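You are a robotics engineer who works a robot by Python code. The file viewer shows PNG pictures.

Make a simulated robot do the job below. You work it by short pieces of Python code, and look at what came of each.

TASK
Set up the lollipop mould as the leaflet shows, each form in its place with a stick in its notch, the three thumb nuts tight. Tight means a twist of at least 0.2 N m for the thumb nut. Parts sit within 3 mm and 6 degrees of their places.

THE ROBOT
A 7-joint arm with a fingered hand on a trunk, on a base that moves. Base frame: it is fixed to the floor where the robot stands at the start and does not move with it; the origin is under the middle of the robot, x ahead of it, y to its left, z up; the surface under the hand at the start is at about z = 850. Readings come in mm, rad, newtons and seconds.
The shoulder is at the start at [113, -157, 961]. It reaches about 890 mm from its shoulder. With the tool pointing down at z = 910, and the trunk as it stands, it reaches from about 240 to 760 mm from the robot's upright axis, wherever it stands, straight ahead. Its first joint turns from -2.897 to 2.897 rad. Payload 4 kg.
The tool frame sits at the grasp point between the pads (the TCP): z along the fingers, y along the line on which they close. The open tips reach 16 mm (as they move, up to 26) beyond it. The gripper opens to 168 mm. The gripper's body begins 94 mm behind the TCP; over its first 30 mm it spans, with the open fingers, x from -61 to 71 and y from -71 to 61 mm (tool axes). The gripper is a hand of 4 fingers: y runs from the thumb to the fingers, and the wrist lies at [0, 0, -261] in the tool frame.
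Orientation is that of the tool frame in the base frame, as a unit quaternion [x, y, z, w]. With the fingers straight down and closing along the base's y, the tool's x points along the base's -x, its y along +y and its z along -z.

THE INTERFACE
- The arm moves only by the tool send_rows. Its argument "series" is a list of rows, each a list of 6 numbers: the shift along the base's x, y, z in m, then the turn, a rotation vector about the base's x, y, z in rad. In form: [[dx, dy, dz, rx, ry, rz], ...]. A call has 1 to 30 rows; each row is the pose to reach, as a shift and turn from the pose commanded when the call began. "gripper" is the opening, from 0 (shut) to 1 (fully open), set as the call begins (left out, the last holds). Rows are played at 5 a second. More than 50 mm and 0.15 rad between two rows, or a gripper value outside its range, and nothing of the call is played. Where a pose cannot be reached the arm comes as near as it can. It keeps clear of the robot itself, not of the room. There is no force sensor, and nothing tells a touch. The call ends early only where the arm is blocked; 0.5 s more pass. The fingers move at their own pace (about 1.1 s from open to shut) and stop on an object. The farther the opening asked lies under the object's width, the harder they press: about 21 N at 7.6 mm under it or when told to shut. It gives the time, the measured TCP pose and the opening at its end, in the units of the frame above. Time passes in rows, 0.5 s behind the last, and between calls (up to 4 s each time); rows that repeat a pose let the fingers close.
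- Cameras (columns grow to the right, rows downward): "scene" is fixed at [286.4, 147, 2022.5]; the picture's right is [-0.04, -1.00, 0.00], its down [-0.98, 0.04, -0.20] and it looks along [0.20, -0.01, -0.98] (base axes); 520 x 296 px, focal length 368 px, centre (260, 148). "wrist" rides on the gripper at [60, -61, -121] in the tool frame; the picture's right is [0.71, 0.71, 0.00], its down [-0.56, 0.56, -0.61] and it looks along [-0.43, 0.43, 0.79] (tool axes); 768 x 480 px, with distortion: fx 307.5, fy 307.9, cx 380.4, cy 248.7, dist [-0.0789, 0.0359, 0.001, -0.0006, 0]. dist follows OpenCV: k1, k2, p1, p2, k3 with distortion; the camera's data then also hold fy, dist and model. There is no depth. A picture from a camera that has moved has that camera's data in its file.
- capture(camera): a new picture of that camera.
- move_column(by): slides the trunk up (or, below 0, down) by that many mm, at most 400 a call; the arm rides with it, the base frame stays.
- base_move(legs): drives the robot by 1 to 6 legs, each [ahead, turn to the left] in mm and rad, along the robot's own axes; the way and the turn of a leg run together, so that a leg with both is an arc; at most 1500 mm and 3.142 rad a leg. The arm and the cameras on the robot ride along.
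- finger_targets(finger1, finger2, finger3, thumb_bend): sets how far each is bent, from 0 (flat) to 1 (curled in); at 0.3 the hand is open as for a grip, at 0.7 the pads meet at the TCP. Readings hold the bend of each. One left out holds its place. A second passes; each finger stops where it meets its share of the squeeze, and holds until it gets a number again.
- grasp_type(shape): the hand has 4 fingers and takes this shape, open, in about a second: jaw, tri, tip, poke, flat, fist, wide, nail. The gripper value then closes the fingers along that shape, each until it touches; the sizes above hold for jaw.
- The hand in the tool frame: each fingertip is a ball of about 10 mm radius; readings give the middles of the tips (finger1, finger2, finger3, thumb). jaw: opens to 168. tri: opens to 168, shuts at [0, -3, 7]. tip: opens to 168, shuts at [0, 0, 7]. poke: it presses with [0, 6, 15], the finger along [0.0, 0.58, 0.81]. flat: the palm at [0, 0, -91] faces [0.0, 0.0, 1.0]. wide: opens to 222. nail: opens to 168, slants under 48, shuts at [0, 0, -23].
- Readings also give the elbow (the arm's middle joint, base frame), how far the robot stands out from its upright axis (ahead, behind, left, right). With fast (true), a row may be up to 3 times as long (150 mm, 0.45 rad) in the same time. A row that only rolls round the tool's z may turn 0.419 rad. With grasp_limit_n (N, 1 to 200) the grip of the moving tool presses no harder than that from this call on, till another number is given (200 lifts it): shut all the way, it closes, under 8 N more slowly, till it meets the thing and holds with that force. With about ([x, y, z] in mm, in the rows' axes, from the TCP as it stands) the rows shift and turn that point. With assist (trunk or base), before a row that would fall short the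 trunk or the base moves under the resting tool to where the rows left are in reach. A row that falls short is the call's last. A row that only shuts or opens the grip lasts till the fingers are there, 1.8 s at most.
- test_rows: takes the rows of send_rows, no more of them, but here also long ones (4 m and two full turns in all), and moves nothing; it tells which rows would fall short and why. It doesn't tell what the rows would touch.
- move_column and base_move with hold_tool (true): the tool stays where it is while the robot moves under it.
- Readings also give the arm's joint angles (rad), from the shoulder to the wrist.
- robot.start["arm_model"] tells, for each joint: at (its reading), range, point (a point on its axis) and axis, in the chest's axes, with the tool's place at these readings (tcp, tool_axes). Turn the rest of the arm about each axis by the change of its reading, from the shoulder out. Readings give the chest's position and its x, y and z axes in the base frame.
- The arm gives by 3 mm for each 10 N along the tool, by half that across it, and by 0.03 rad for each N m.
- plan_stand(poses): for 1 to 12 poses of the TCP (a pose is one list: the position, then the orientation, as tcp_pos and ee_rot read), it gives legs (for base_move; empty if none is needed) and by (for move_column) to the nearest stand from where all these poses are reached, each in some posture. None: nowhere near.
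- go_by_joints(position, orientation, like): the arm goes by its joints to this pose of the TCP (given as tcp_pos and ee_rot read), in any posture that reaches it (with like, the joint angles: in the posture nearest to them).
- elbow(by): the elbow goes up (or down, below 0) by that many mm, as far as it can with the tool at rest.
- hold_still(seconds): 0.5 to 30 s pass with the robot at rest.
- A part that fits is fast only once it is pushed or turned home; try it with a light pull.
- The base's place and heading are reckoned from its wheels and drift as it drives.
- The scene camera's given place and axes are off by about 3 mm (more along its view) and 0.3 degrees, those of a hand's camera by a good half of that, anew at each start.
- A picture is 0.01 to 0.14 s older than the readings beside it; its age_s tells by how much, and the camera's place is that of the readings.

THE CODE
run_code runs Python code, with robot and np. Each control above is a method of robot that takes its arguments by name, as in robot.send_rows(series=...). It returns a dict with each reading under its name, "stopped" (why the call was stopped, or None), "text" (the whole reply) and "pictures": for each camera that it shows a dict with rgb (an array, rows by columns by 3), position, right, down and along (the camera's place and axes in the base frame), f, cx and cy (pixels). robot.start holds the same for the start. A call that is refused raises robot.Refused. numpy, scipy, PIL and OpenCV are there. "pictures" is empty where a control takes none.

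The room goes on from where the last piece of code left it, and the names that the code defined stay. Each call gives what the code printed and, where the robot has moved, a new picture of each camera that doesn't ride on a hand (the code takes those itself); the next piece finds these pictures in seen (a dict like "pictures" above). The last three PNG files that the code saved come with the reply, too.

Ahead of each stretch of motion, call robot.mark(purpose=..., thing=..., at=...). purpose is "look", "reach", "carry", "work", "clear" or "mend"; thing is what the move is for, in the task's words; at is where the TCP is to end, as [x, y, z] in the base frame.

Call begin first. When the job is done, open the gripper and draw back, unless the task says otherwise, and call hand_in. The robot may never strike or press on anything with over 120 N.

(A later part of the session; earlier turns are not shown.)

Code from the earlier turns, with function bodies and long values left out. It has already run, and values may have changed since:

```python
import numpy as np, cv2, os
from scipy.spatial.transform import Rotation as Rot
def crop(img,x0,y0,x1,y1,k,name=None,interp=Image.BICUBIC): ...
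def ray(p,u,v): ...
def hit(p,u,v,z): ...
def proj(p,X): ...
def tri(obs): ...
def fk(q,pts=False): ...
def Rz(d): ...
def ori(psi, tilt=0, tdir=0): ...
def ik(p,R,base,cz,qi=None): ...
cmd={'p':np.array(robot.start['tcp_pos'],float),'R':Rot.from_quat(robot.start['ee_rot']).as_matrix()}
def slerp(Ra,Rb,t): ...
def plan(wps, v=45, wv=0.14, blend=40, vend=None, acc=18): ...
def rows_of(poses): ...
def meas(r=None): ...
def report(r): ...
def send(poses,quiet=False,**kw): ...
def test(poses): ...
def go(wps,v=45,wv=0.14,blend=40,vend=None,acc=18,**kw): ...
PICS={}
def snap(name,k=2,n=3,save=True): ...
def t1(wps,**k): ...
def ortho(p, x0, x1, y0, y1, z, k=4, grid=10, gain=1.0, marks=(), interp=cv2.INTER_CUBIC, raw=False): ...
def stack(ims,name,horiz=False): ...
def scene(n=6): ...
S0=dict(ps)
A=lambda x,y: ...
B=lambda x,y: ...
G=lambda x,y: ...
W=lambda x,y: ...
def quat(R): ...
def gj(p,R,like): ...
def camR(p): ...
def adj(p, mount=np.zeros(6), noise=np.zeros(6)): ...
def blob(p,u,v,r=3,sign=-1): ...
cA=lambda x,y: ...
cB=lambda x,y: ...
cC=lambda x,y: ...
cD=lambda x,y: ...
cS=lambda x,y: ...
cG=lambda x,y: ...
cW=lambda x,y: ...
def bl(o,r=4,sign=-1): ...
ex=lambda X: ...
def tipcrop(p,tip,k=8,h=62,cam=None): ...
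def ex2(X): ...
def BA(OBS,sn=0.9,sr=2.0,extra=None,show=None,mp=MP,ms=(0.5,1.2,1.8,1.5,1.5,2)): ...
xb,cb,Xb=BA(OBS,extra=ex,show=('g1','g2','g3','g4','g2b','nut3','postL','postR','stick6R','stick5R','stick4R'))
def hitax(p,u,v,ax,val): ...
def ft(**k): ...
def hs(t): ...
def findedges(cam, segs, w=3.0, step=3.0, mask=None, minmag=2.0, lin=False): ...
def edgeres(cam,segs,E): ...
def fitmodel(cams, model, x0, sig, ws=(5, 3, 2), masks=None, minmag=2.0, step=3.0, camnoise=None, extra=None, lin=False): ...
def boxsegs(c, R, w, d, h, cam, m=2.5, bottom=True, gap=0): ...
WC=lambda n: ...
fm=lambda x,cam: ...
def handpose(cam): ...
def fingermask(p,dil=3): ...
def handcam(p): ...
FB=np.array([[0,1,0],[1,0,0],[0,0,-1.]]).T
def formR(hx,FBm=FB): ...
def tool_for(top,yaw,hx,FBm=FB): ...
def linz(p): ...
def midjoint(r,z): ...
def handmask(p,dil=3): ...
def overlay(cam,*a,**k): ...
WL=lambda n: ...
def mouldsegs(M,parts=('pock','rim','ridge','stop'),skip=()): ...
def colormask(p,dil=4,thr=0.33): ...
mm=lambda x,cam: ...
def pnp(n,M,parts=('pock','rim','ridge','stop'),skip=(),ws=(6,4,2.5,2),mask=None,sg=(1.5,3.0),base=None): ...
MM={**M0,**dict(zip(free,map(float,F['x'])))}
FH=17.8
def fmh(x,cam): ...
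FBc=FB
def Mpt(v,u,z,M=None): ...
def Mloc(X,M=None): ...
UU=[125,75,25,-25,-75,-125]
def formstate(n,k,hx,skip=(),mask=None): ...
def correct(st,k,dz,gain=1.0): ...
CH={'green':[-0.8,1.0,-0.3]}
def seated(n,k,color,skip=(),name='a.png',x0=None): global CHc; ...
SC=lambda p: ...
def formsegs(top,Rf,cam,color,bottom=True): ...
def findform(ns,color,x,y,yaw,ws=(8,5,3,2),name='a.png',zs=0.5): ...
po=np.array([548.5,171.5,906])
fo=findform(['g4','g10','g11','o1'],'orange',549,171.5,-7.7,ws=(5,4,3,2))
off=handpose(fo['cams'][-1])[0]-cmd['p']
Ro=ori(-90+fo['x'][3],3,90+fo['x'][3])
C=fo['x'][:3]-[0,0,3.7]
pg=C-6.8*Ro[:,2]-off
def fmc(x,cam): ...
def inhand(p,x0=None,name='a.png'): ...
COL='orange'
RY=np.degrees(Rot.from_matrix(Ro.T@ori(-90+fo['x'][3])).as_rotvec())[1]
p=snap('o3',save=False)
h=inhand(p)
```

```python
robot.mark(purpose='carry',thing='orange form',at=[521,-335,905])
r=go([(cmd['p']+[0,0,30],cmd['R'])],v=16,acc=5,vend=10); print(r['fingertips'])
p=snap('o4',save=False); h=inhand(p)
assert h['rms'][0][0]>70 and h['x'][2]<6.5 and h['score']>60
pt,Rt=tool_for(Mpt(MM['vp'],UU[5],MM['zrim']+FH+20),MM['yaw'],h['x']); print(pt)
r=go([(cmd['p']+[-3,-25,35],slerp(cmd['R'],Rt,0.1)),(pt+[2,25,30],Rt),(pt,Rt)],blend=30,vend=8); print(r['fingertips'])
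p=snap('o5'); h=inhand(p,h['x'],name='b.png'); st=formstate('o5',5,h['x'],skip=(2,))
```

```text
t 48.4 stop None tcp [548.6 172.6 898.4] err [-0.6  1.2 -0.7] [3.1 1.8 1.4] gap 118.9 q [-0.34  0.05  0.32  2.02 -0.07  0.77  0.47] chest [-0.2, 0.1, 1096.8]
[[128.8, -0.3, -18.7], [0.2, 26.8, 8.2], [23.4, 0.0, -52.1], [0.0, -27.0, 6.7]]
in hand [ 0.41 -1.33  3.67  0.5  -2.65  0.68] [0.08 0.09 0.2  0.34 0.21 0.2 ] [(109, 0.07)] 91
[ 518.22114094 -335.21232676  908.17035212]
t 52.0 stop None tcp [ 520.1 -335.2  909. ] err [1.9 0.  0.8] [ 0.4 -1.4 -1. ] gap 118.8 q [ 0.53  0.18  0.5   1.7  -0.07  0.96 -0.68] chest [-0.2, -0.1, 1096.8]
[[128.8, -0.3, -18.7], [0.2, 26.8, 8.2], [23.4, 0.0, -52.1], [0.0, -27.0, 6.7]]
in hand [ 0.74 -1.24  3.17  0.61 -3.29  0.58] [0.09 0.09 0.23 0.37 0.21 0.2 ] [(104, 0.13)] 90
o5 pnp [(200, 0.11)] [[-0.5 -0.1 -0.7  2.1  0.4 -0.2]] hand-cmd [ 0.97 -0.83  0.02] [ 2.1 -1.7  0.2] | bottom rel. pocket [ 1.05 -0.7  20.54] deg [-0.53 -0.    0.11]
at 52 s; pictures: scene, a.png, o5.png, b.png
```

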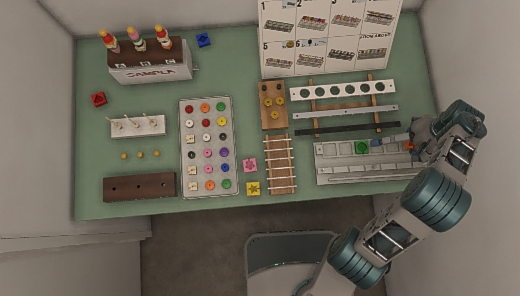

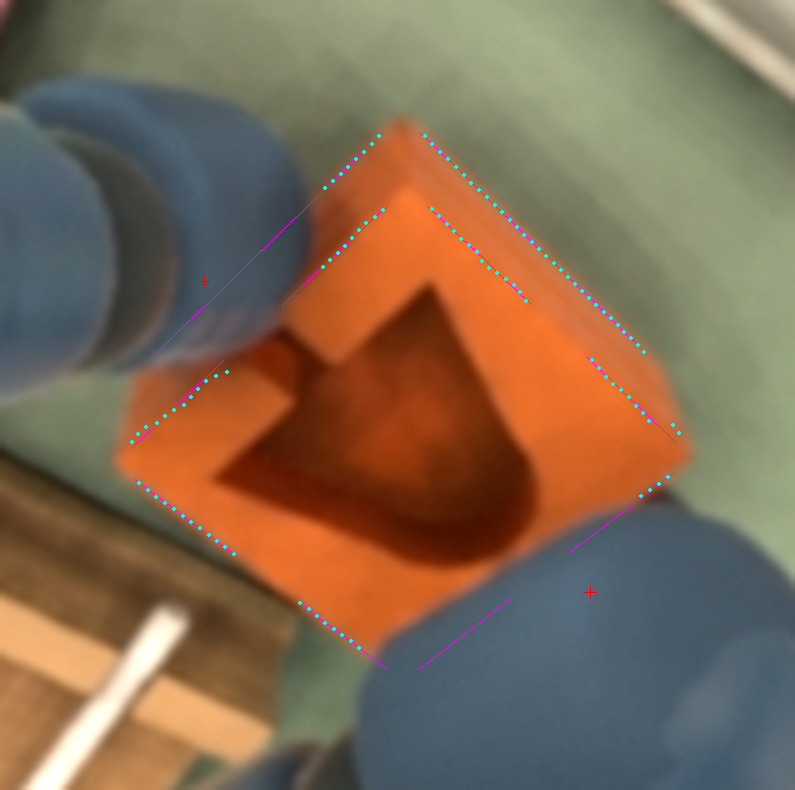

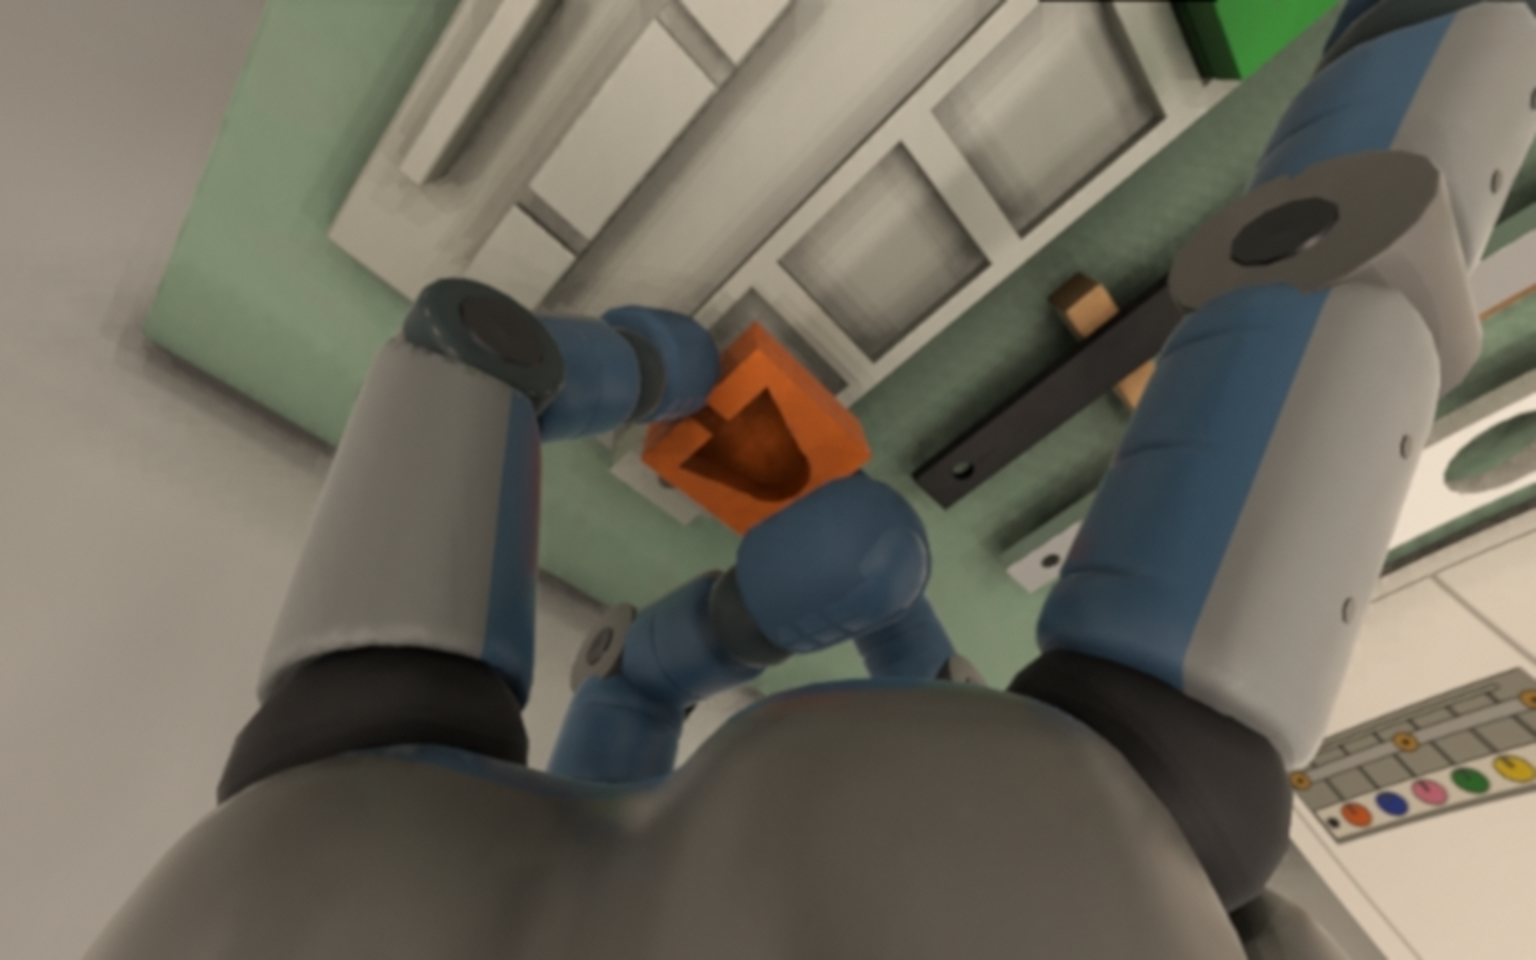

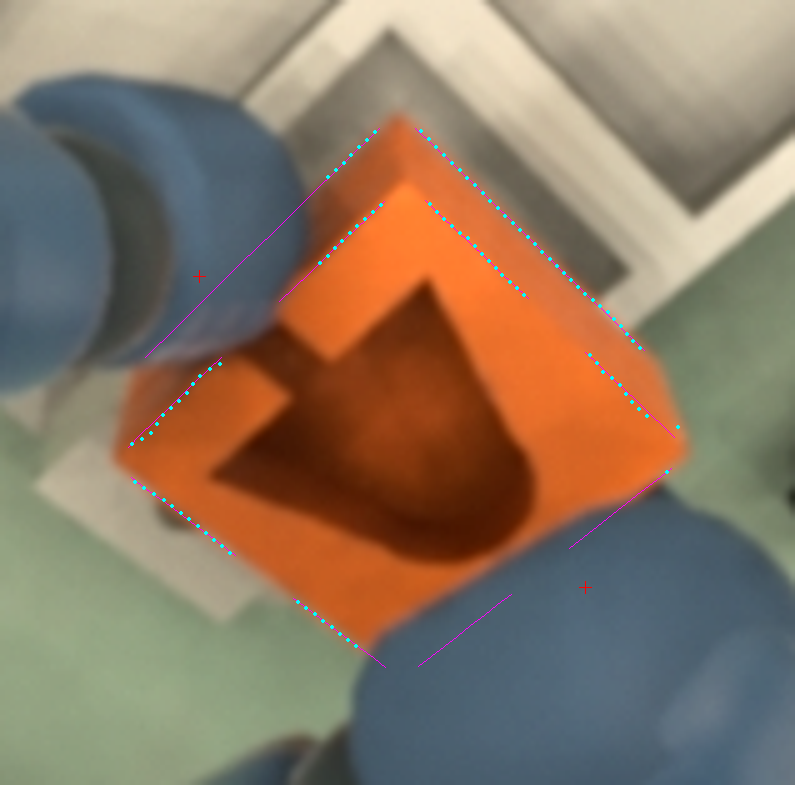

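```python
hx=np.array([0.55,-1.28,3.45,0.55,-2.9,0.63]); st=formstate('o5',5,hx,skip=(2,))
BIAS=np.array([0.1,-0.2])
def correct(st,k,dz,gain=1.0,dv=0,du=0):
    dR=Rot.from_rotvec(gain*Rot.from_matrix(Rz(MM['yaw'])@st['Rf'].T).as_rotvec()).as_matrix()
    tgt=Mpt(MM['vp']+BIAS[0]+dv,UU[k]+BIAS[1]+du,MM['zrim']+dz)
    tpn=tgt-dR@(st['bot']-st['tp'])
    return cmd['p']+(tpn-st['tp']),dR@cmd['R']
def showst(st,name='a.png'):
    c=st['q']['cams'][0]; overlay(c,mouldsegs(MM,('pock',))+boxsegs(st['bot']+FH*st['Rf'][:,2],st['Rf'],39.9,39.9,FH,c),box=(300,130,470,290),k=6,gain=1.5).save(name)
pt,Rt=correct(st,5,2.0)
r=go([(pt,Rt)],v=10,acc=5,vend=2)
p=snap('o6',save=False); h=inhand(p,hx,name=None); st=formstate('o6',5,hx,skip=(2,)); showst(st)
```

```text
o5 pnp [(200, 0.11)] [[-0.5 -0.1 -0.7  2.1  0.4 -0.2]] hand-cmd [ 0.97 -0.83  0.02] [ 2.1 -1.7  0.2] | bottom rel. pocket [ 1.03 -0.75 20.25] deg [-0.14 -0.06  0.06]
t 53.2 stop None tcp [ 518.1 -335.2  889.3] err [ 0.8 -0.5 -0.6] [-2.  -2.4  0.1] gap 118.8 q [ 0.53  0.18  0.53  1.72 -0.07  0.91 -0.69] chest [-0.1, -0.1, 1096.8]
in hand [ 0.14 -0.65  4.64 -0.27 -4.37  0.55] [0.09 0.09 0.22 0.37 0.21 0.19] [(107, 0.09)] 97
o6 pnp [(197, 0.12)] [[ 0.  -1.3  0.5  0.1  1.4  1.1]] hand-cmd [ 1.36 -0.77 -0.2 ] [-0.4 -4.1  1.4] | bottom rel. pocket [ 0.54 -0.2   1.78] deg [-0.14 -0.13  0.07]
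at 53 s; pictures: scene, a.png
```

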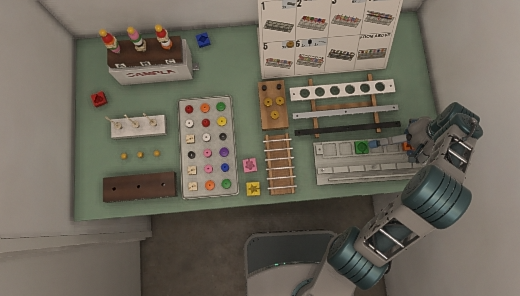

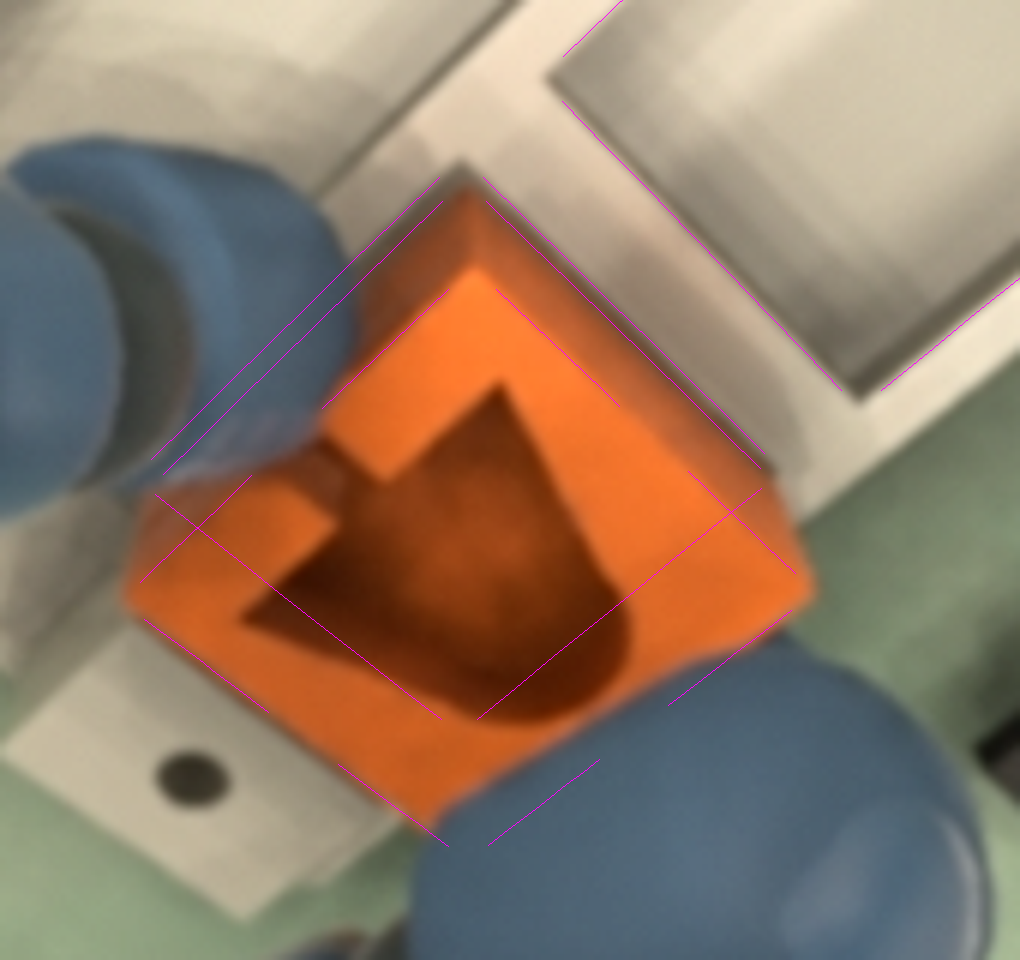

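```python
def insert(st,k,hx,n,skip,depth=-3.0,**kw):
    p1,Rt=correct(st,k,1.0,**kw); p2,_=correct(st,k,depth,**kw)
    r=send([(p1,Rt),(p1+[0,0,-1.0],Rt),(p1+[0,0,-2.3],Rt),(p2,Rt)]); print(r['fingertips'])
    p=snap(n,save=False); h=inhand(p,hx,name=None); st=formstate(n,k,h['x'],skip=skip); showst(st); return st,h
st,h=insert(st,5,hx,'o7',(2,))
```

```text
t 54.3 stop None tcp [ 516.9 -335.   885. ] err [-0.  -0.2 -0.1] [-4.4 -4.7 -1.5] gap 118.8 q [ 0.53  0.18  0.54  1.73 -0.07  0.89 -0.69] chest [-0.2, 0.0, 1096.8]
[[128.8, -0.3, -18.7], [0.2, 26.8, 8.2], [23.4, 0.0, -52.1], [0.2, -26.3, 7.0]]
in hand [-0.71  0.19  6.32  2.67 -7.14  1.27] [0.1  0.13 0.25 0.82 0.22 0.25] [(102, 0.12)] 88
o7 pnp [(206, 0.11)] [[ 0.3 -0.9  1.1  0.6  0.5 -0.1]] hand-cmd [ 0.97 -0.83  0.33] [-2.5 -5.9  2.9] | bottom rel. pocket [ 0.62 -2.72 -5.32] deg [-4.38  2.   -0.53]
at 54 s; pictures: scene, a.png
```

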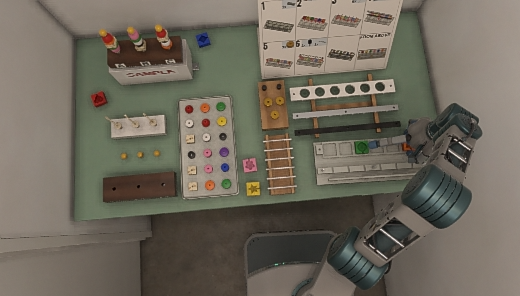

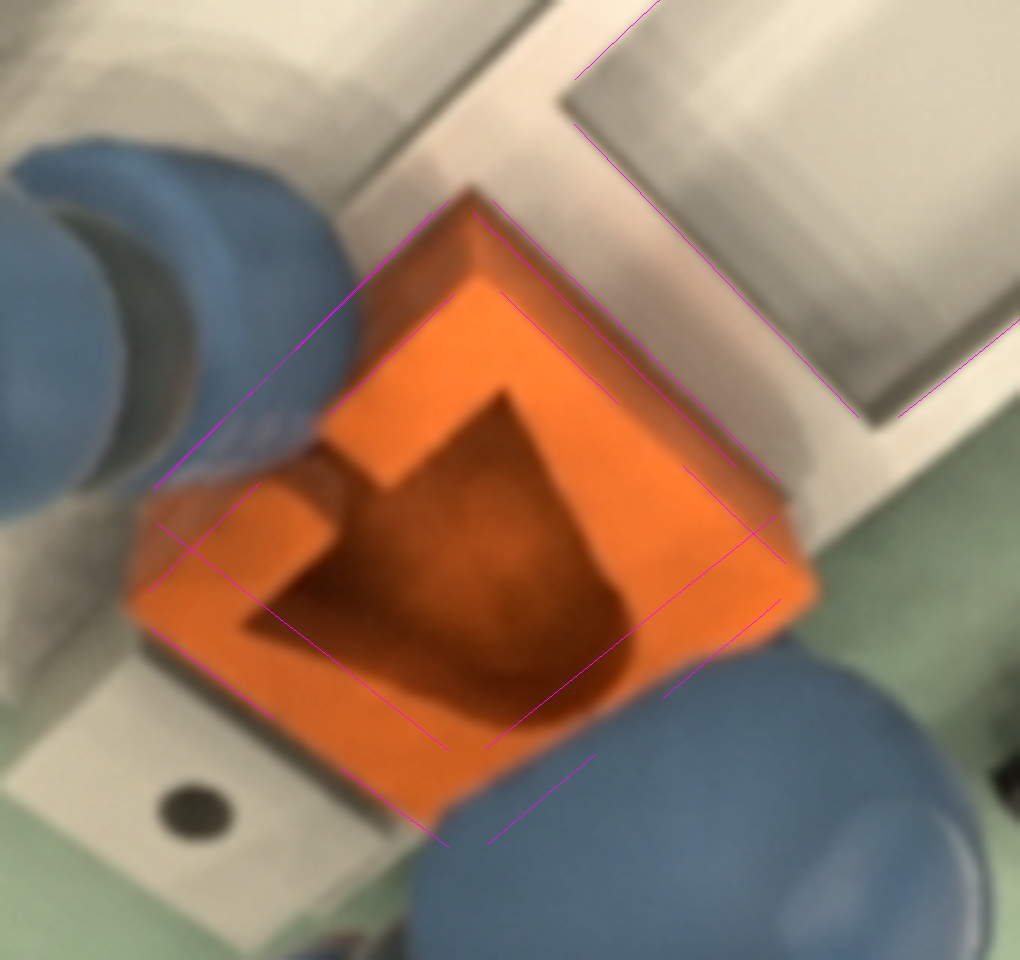

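```python
robot.mark(purpose='clear',thing='orange form',at=cmd['p'].round().tolist())
r=ft(finger2=0.58,thumb_bend=0.58)
p=snap('o8',save=False); seated('o8',5,'orange',skip=(2,5))
fy=findform(['o1'],'yellow',400.5,164.5,91,ws=(10,6,4,2),name='b.png')
fp=findform(['o1'],'pink',474.3,172,186.5,ws=(8,5,3,2),name='c.png')
```

```text
t 55.3 None [0.0, 0.57, 1.0, 0.57] [[128.8, -0.3, -18.7], [0.4, 36.7, 7.6], [23.4, 0.0, -52.1], [-0.5, -37.4, 7.0]] 121.3 fingers [516.7, -335.0, 884.5]
o8 orange top rel. pocket [ 1.54  0.06 13.82 -0.12  6.98  0.12] [0.2  0.15 0.39 0.41 0.43 0.2 ] [(79, 0.09)]
yellow [400.58 165.61 867.13  90.02] [0.93 0.97 0.44 0.17] [(122, 0.14)]
pink [475.48 173.83 867.58 186.45] [0.95 0.95 0.44 0.19] [(106, 0.15)]
at 55 s; pictures: scene, a.png, b.png, c.png
```

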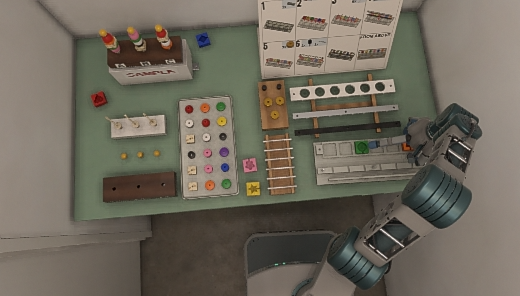

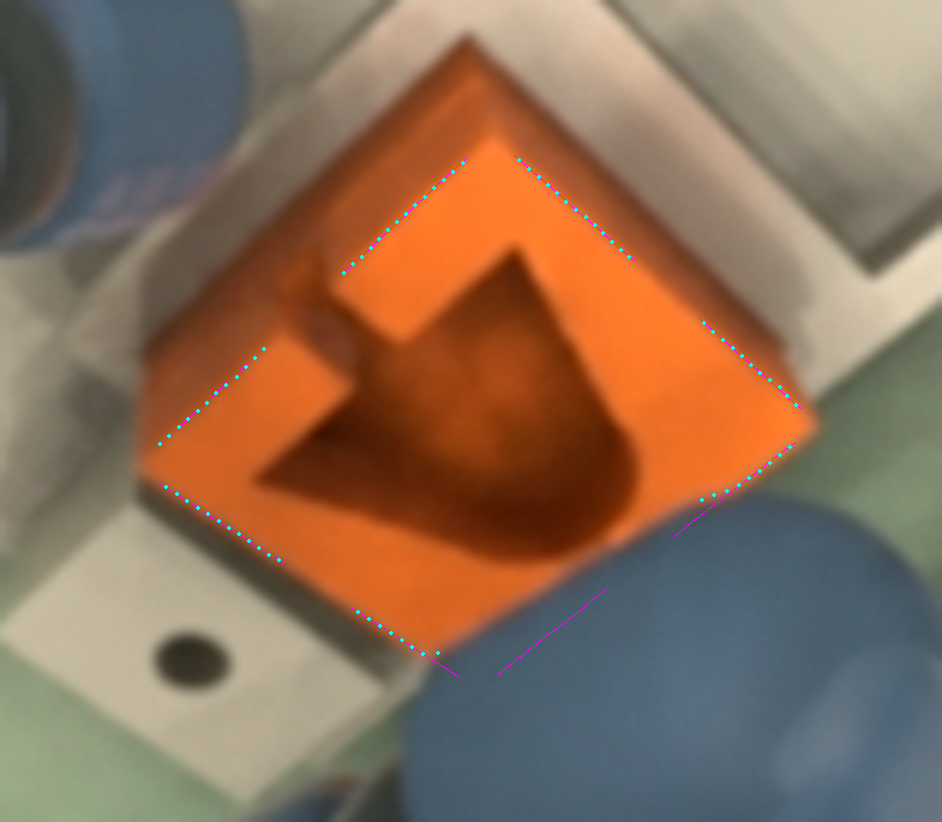

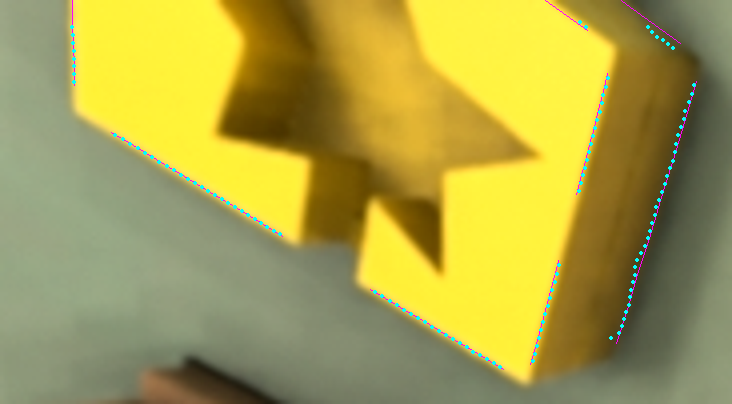

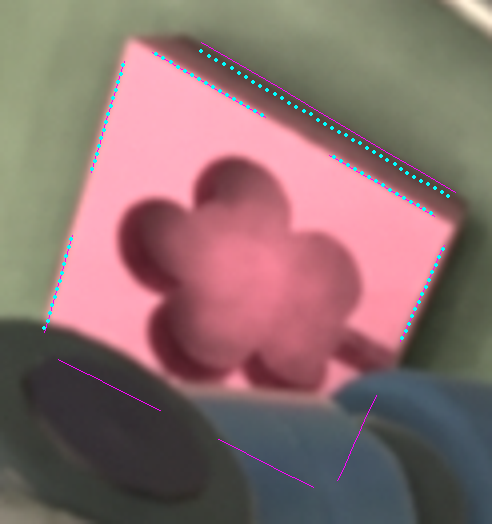

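```python
ev=Rz(MM['yaw'])[:,0]; eu=Rz(MM['yaw'])[:,1]; ez=np.array([0,0,1.])
p0=cmd['p'].copy(); robot.mark(purpose='mend',thing='orange form',at=(p0+8.5*ev).round().tolist())
r=send([(p0+a*ev+b*ez,cmd['R']) for a,b in [(2.5,0.8),(5.5,0.8),(7.3,0.8),(8.5,0.8)]]); print(r['fingertips'])
p=snap('o9',save=False); seated('o9',5,'orange',skip=(2,5),x0=[1,0,13,0,3.5,0]);
```

```text
t 56.6 stop None tcp [ 524.8 -334.7  886.6] err [-0.6 -0.   0.7] [-4.3 -4.8  2.8] gap 121.3 q [ 0.52  0.18  0.56  1.7  -0.07  0.91 -0.68] chest [-0.1, -0.1, 1096.8]
[[128.8, -0.3, -18.7], [0.3, 37.4, 6.5], [23.4, 0.0, -52.1], [-0.5, -37.4, 7.0]]
o9 orange top rel. pocket [ 1.56  0.05 13.8  -0.3   7.2  -0.08] [0.15 0.14 0.36 0.35 0.3  0.16] [(97, 0.08)]
at 57 s; pictures: scene, a.png
```

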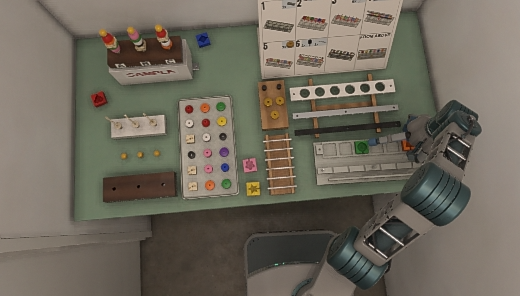

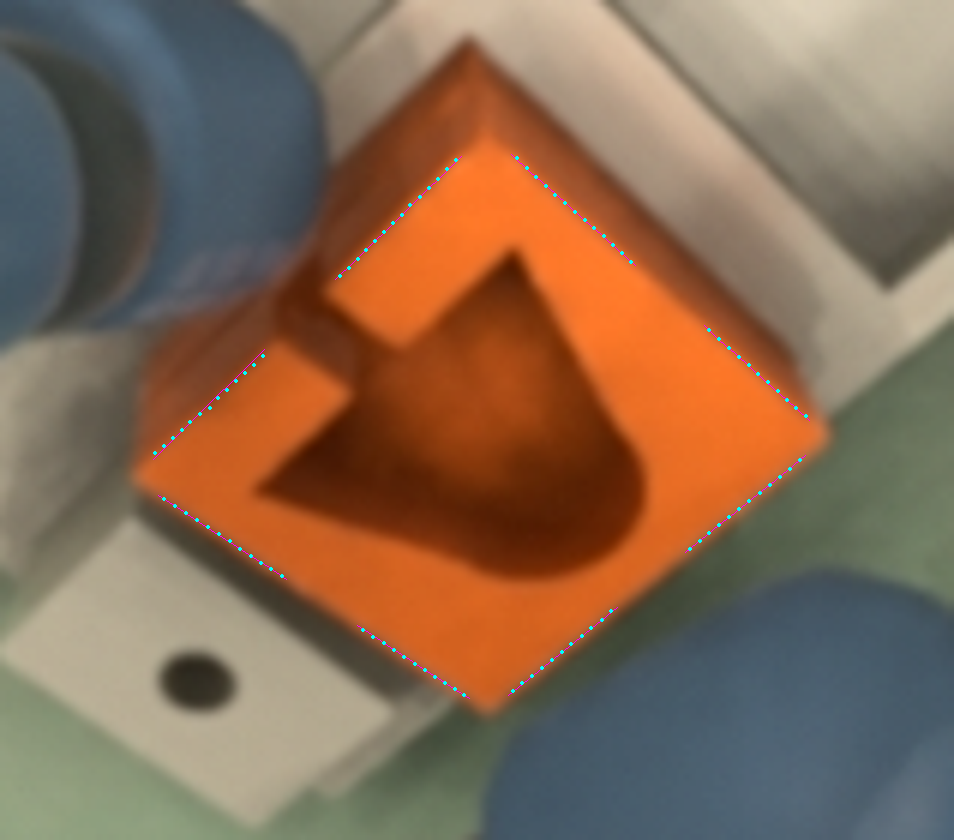

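```python
p0=cmd['p'].copy()
r=send([(p0+a*ev,cmd['R']) for a in (0.9,1.7)]); print(r['fingertips'])
p=snap('o10',save=False); f,_=seated('o10',5,'orange',skip=(2,5),x0=[1,0,13,0,3.5,0]);
print(Mloc(handpose(f['cams'][0])[0])-[MM['vp'],UU[5],MM['zrim']])
```

```text
t 57.3 stop None tcp [ 527.9 -335.4  885.7] err [ 0.8 -0.8 -0.2] [-3.  -3.3  1.4] gap 121.3 q [ 0.52  0.18  0.56  1.69 -0.07  0.91 -0.67] chest [-0.1, -0.1, 1096.8]
[[128.8, -0.3, -18.7], [0.3, 37.4, 6.5], [23.4, 0.0, -52.1], [-0.5, -37.4, 7.0]]
o10 orange top rel. pocket [ 1.250e+00  1.000e-02  1.167e+01 -8.900e-01  1.820e+00 -4.000e-02] [0.14 0.14 0.37 0.41 0.38 0.16] [(96, 0.07)]
[10.83885262 -0.81833883 19.23769215]
at 57 s; pictures: scene, a.png
```

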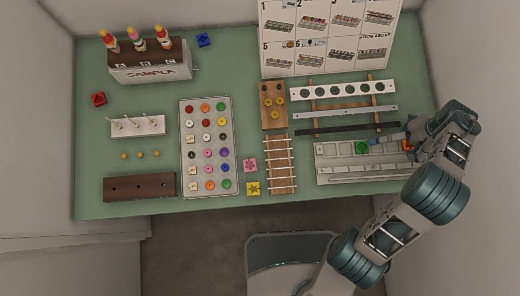

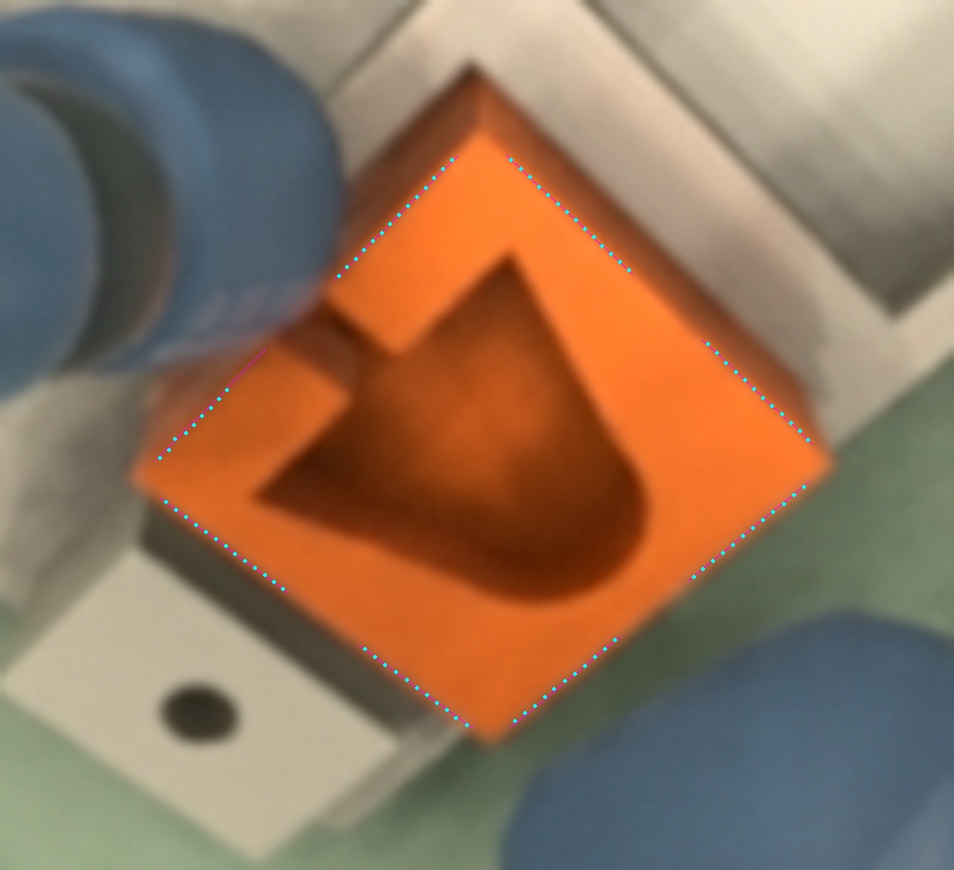

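```python
co=fo['cams'][-1]; co=dict(co); co['rgb']=co['srgb']
stack([ortho(co,370,570,10,230,871,5,gain=1.5)],'a.png')
stack([ortho(SC(S0),370,570,10,230,871,5,gain=1.3)],'b.png')
```

```text
at 57 s; pictures: a.png, b.png
```

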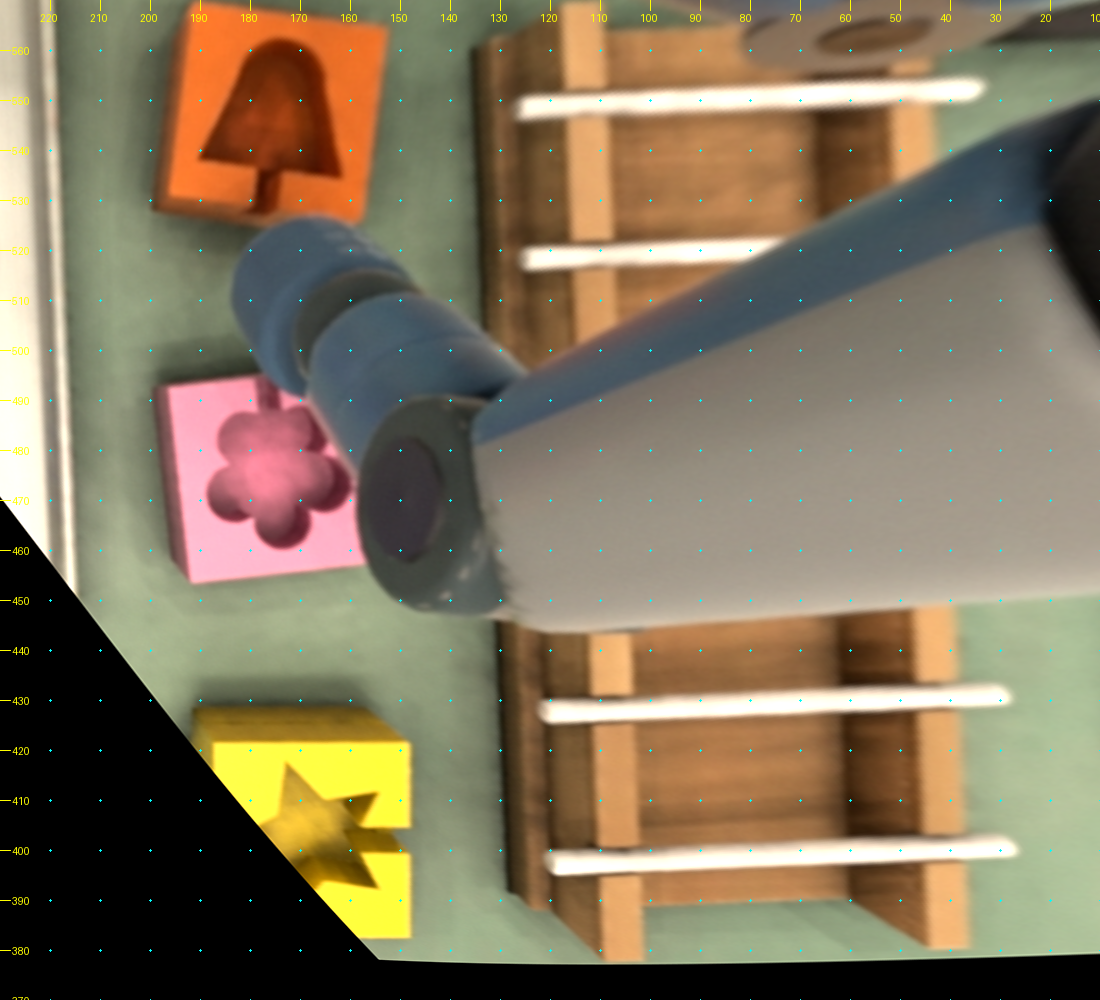

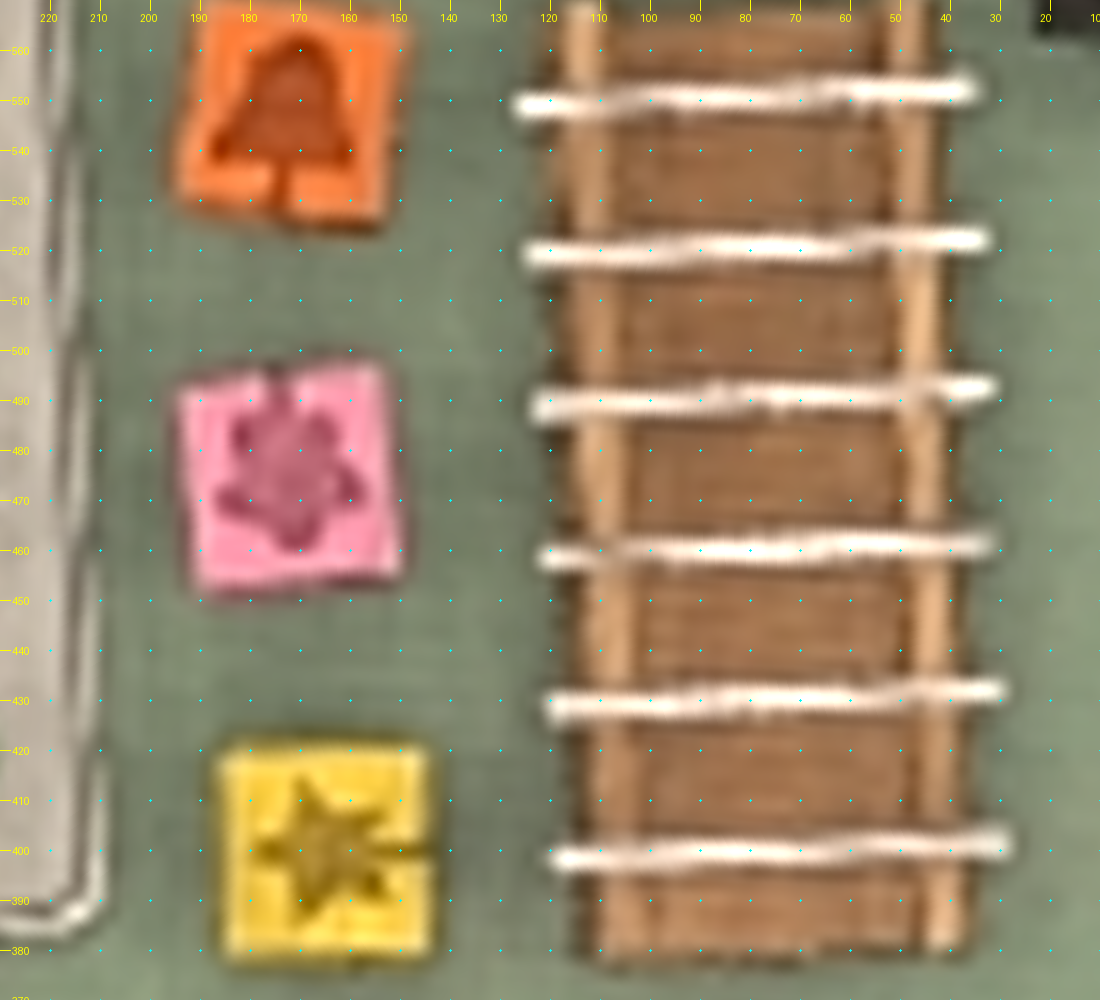

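```python
Ry_=ori(-30); py=np.array([400.6,165.3,904])
robot.mark(purpose='reach',thing='yellow form',at=[401,165,870])
r=go([(cmd['p']-6*ev+[0,0,50],cmd['R']),(py+[0,0,30],Ry_),(py,Ry_)],blend=28,vend=10)
p=snap('y1')
fy=findform(['o1','y1'],'yellow',400.6,165.6,90,ws=(6,4,3,2))
off=handpose(fy['cams'][-1])[0]-cmd['p']; print(off)
S3=scene(); stack([ortho(SC(S3),470,560,-400,-20,879,4,gain=1.3)],'b.png')
```

```text
t 61.1 stop None tcp [400.7 164.3 904.6] err [ 0.1 -1.   0.6] [-3.  -3.3 -2.2] gap 121.3 q [-0.27 -0.32 -0.12  2.56  0.    0.7  -0.46] chest [-0.2, -0.1, 1096.5]
yellow [400.88 164.92 866.73  89.98] [0.67 0.69 0.4  0.13] [(122, 0.15), (114, 0.19)]
[0.61491215 1.28962893 1.31749791]
at 61 s; pictures: scene, y1.png, a.png, b.png
```

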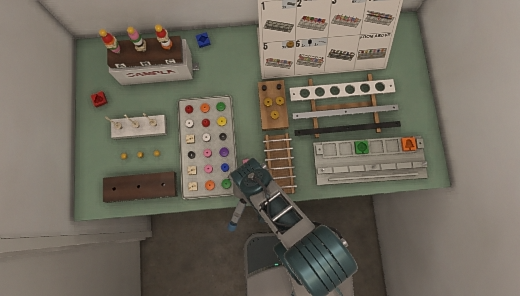

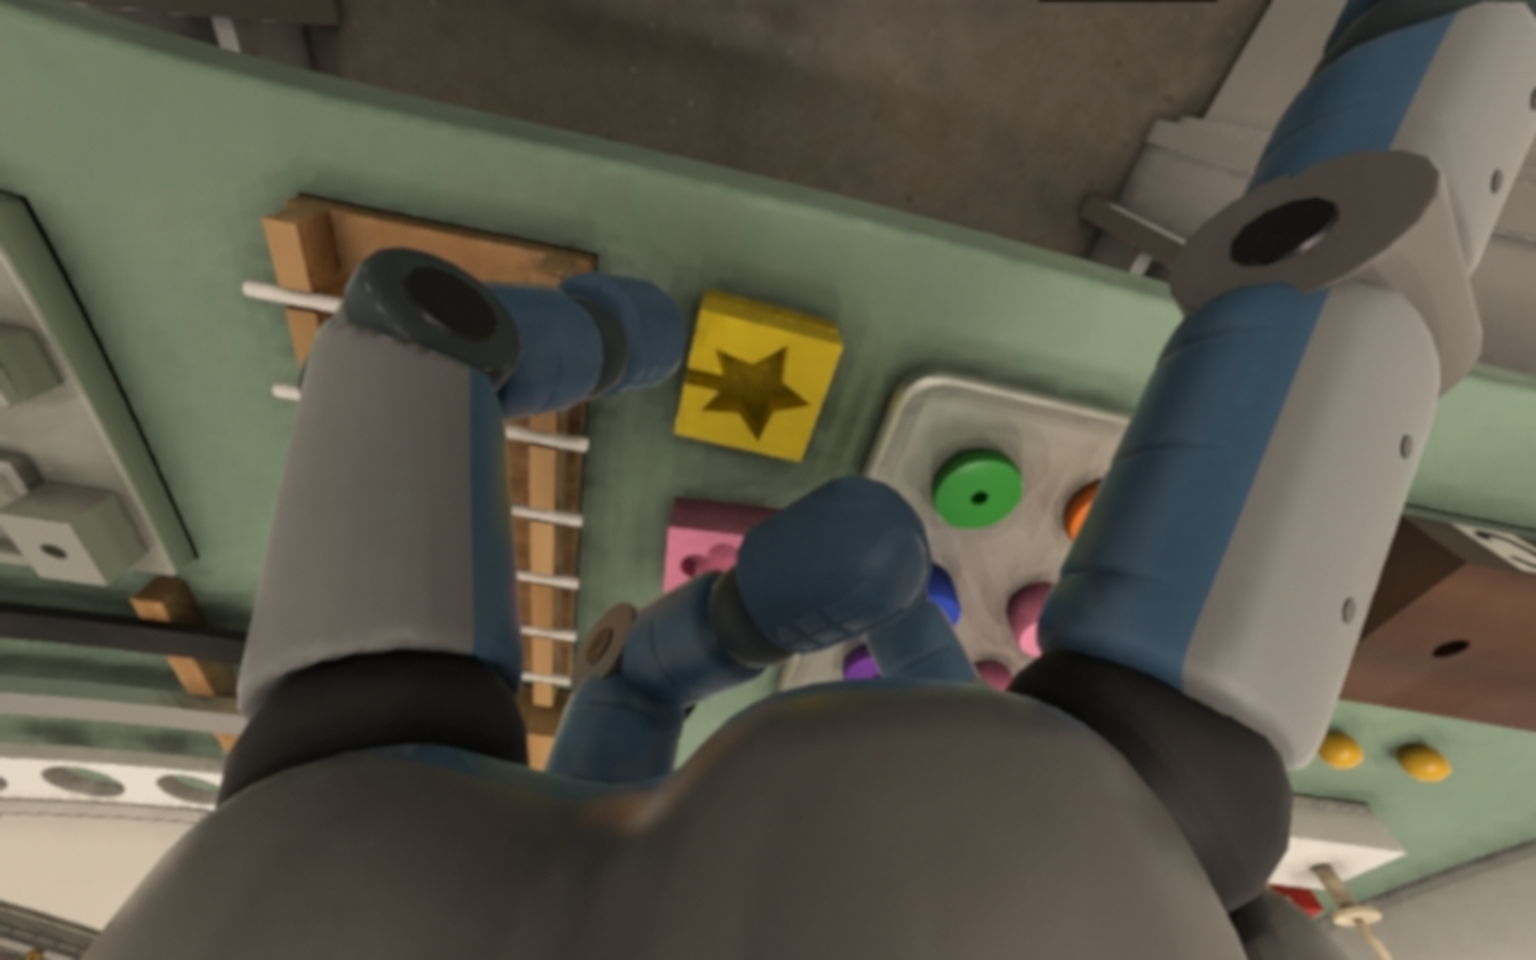

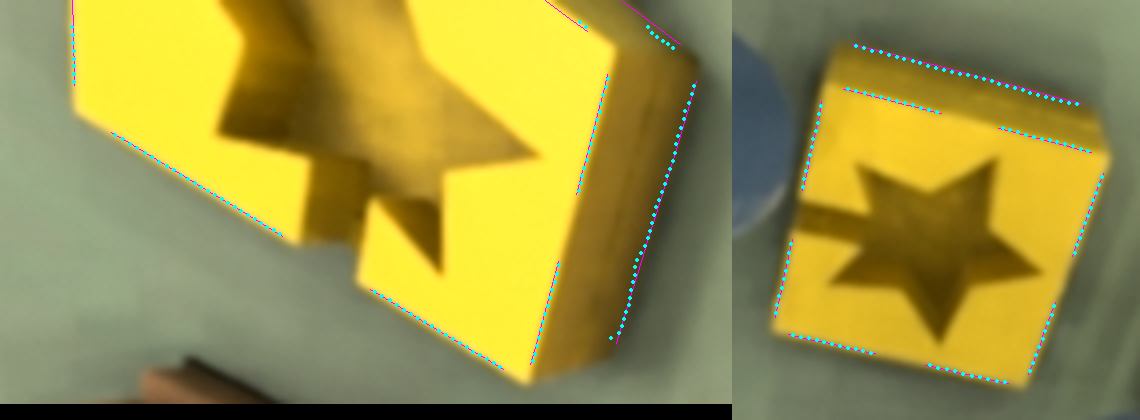

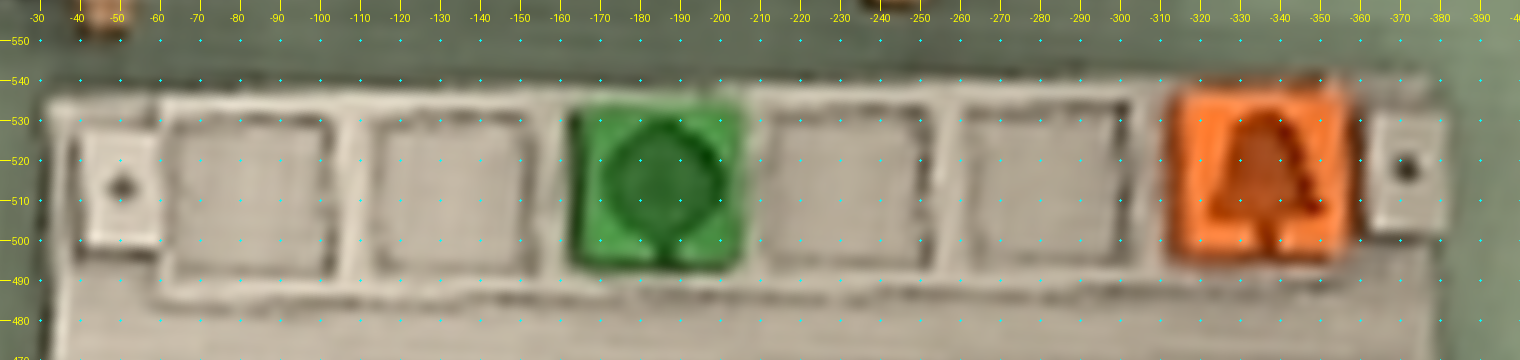

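```python
pg=fy['x'][:3]+[0,0,3.2]-off*[1,1,0.7]; print(pg)
r=go([(pg+[0,0,15],Ry_),(pg,Ry_)],v=14,acc=8,vend=3)
COL='yellow'; FBc=Rz(-30)@FB
p=snap('y2'); h=inhand(p,[0,0,3,0,0,0]); print(formR(h['x'],FBc).round(2), (cmd['R']@formR(h['x'],FBc)).round(2))
```

```text
[400.26449874 163.63481664 869.01134998]
t 62.6 stop None tcp [400.  164.2 869.5] err [-0.3  0.6  0.5] [-3.  -3.3 -0.3] gap 121.3 q [-0.17 -0.5   0.04  2.57  0.    0.54 -0.38] chest [-0.2, 0.2, 1096.6]
in hand [-0.78 -0.75  3.25 -1.12 -0.49 -0.06] [0.09 0.09 0.22 0.53 0.3  0.25] [(109, 0.14)] 105
[[ 0.5   0.87  0.01]
 [ 0.87 -0.5  -0.02]
 [-0.01  0.02 -1.  ]] [[-0.   -1.   -0.02]
 [ 1.   -0.   -0.01]
 [ 0.01 -0.02  1.  ]]
at 63 s; pictures: scene, y2.png, a.png
```

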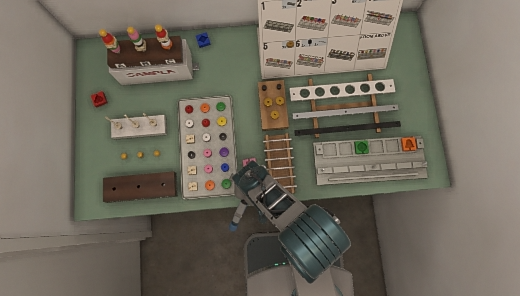

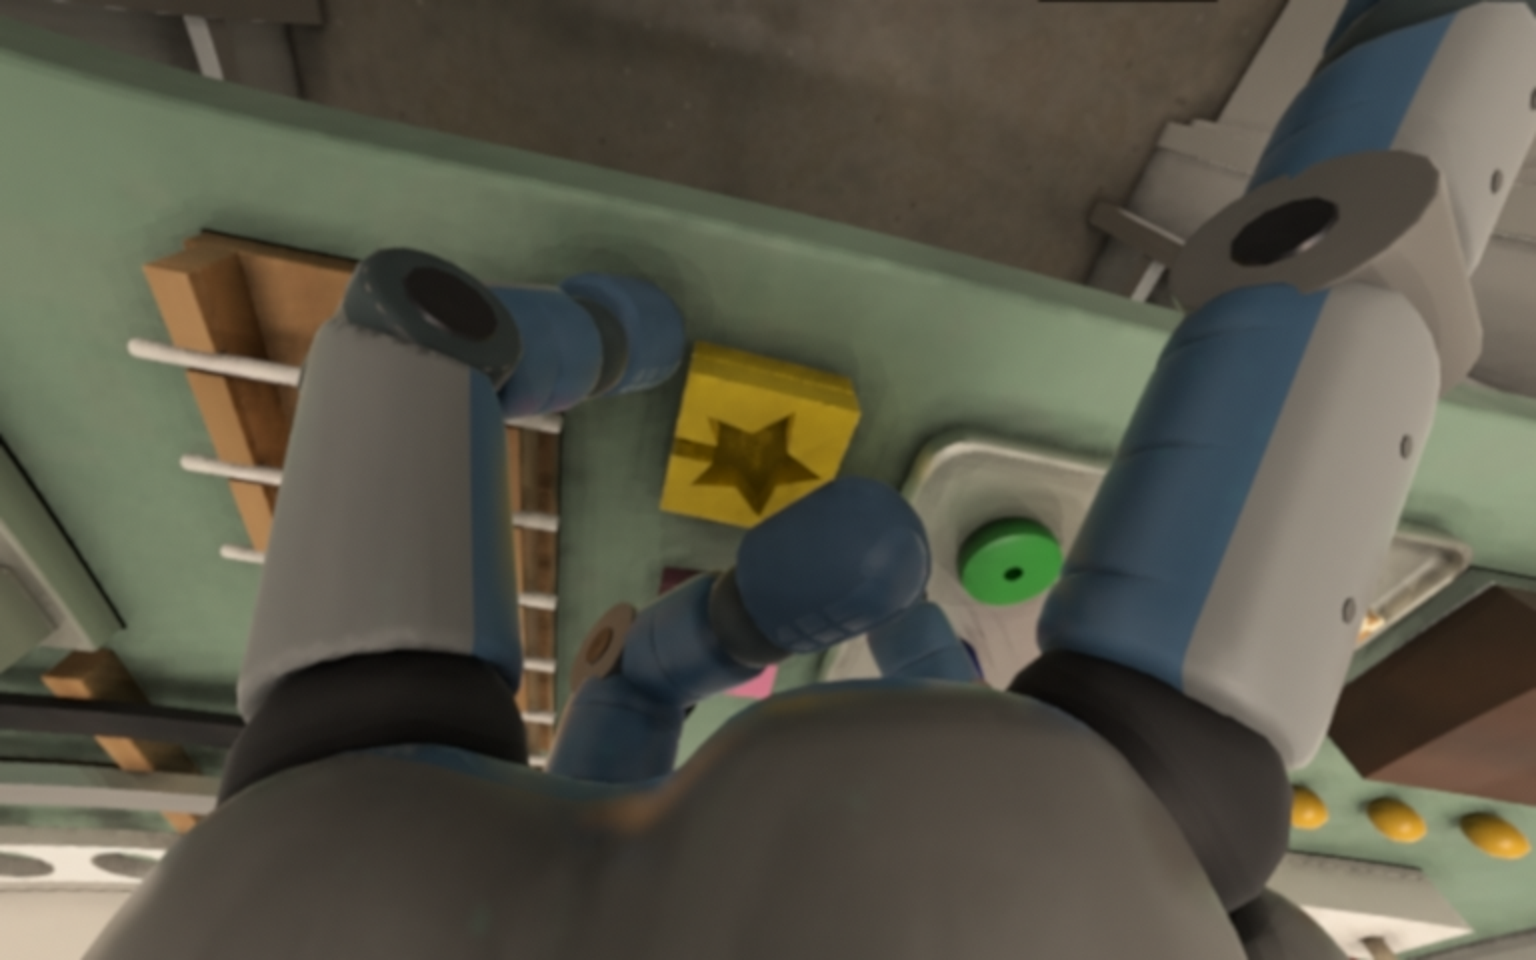

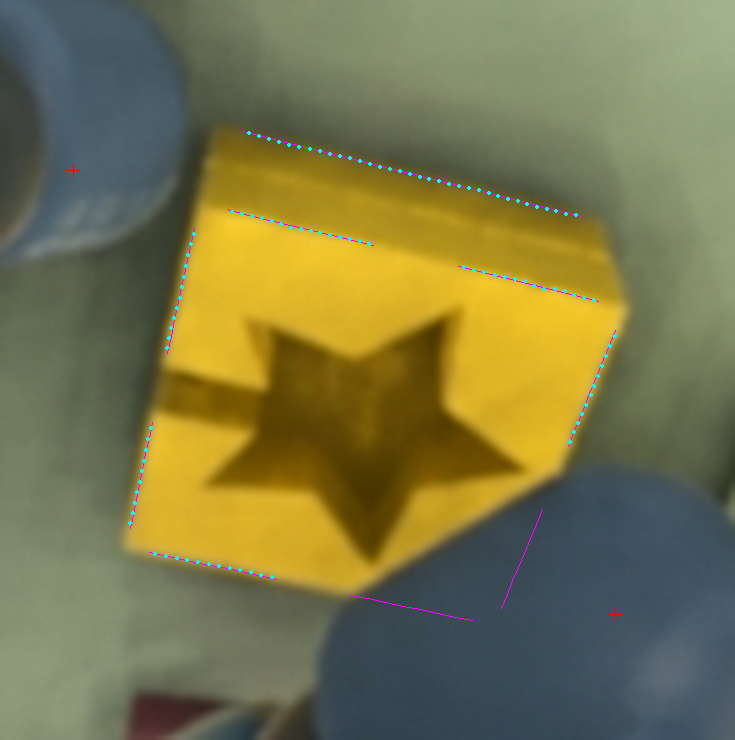

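```python
r=ft(finger2=0.64,thumb_bend=0.6)
p=snap('y3',save=False)
def inhand_yaw(p,yaws,name='a.png'):
    global FBc
    T=np.array(p['tips']); mid=(T[1]+T[3])/2; c=linz(handcam(p)); best=None; mask=fingermask(p,4)
    for a in yaws:
        FBc=Rz(a)@FB
        h=fitmodel([c],fmc,[0,mid[1],3,0,0,0],[3,5,3,6,6,8],ws=(5,3,2),masks=[mask],minmag=0.3,step=2)
        h['score']=np.sum(np.abs(edgeres(c,fmc(h['x'],c),h['E'][0]))<0.35); h['a']=a
        if best is None or h['score']>best['score']: best=h
    h=best; FBc=Rz(h['a'])@FB; print('yaw',h['a'],h['x'].round(2),h['rms'],h['score'])
    if name: overlay(c,fmc(h['x'],c),E=h['E'][0],k=5,gain=1.5,pts=[T[1],T[3]]).save(name)
    return h
h=inhand_yaw(p,(-30,-20,-10,0))
```

```text
t 63.6 None [0.0, 0.6, 1.0, 0.6] [[128.8, -0.3, -18.7], [0.2, 29.2, 9.3], [23.4, 0.0, -52.1], [-0.4, -30.5, 7.3]] 120.0 fingers [401.2, 164.6, 871.0]
yaw -30 [-0.07 -2.02  4.28  0.83 -1.23  7.37] [(107, 0.13)] 97
at 64 s; pictures: scene, a.png
```

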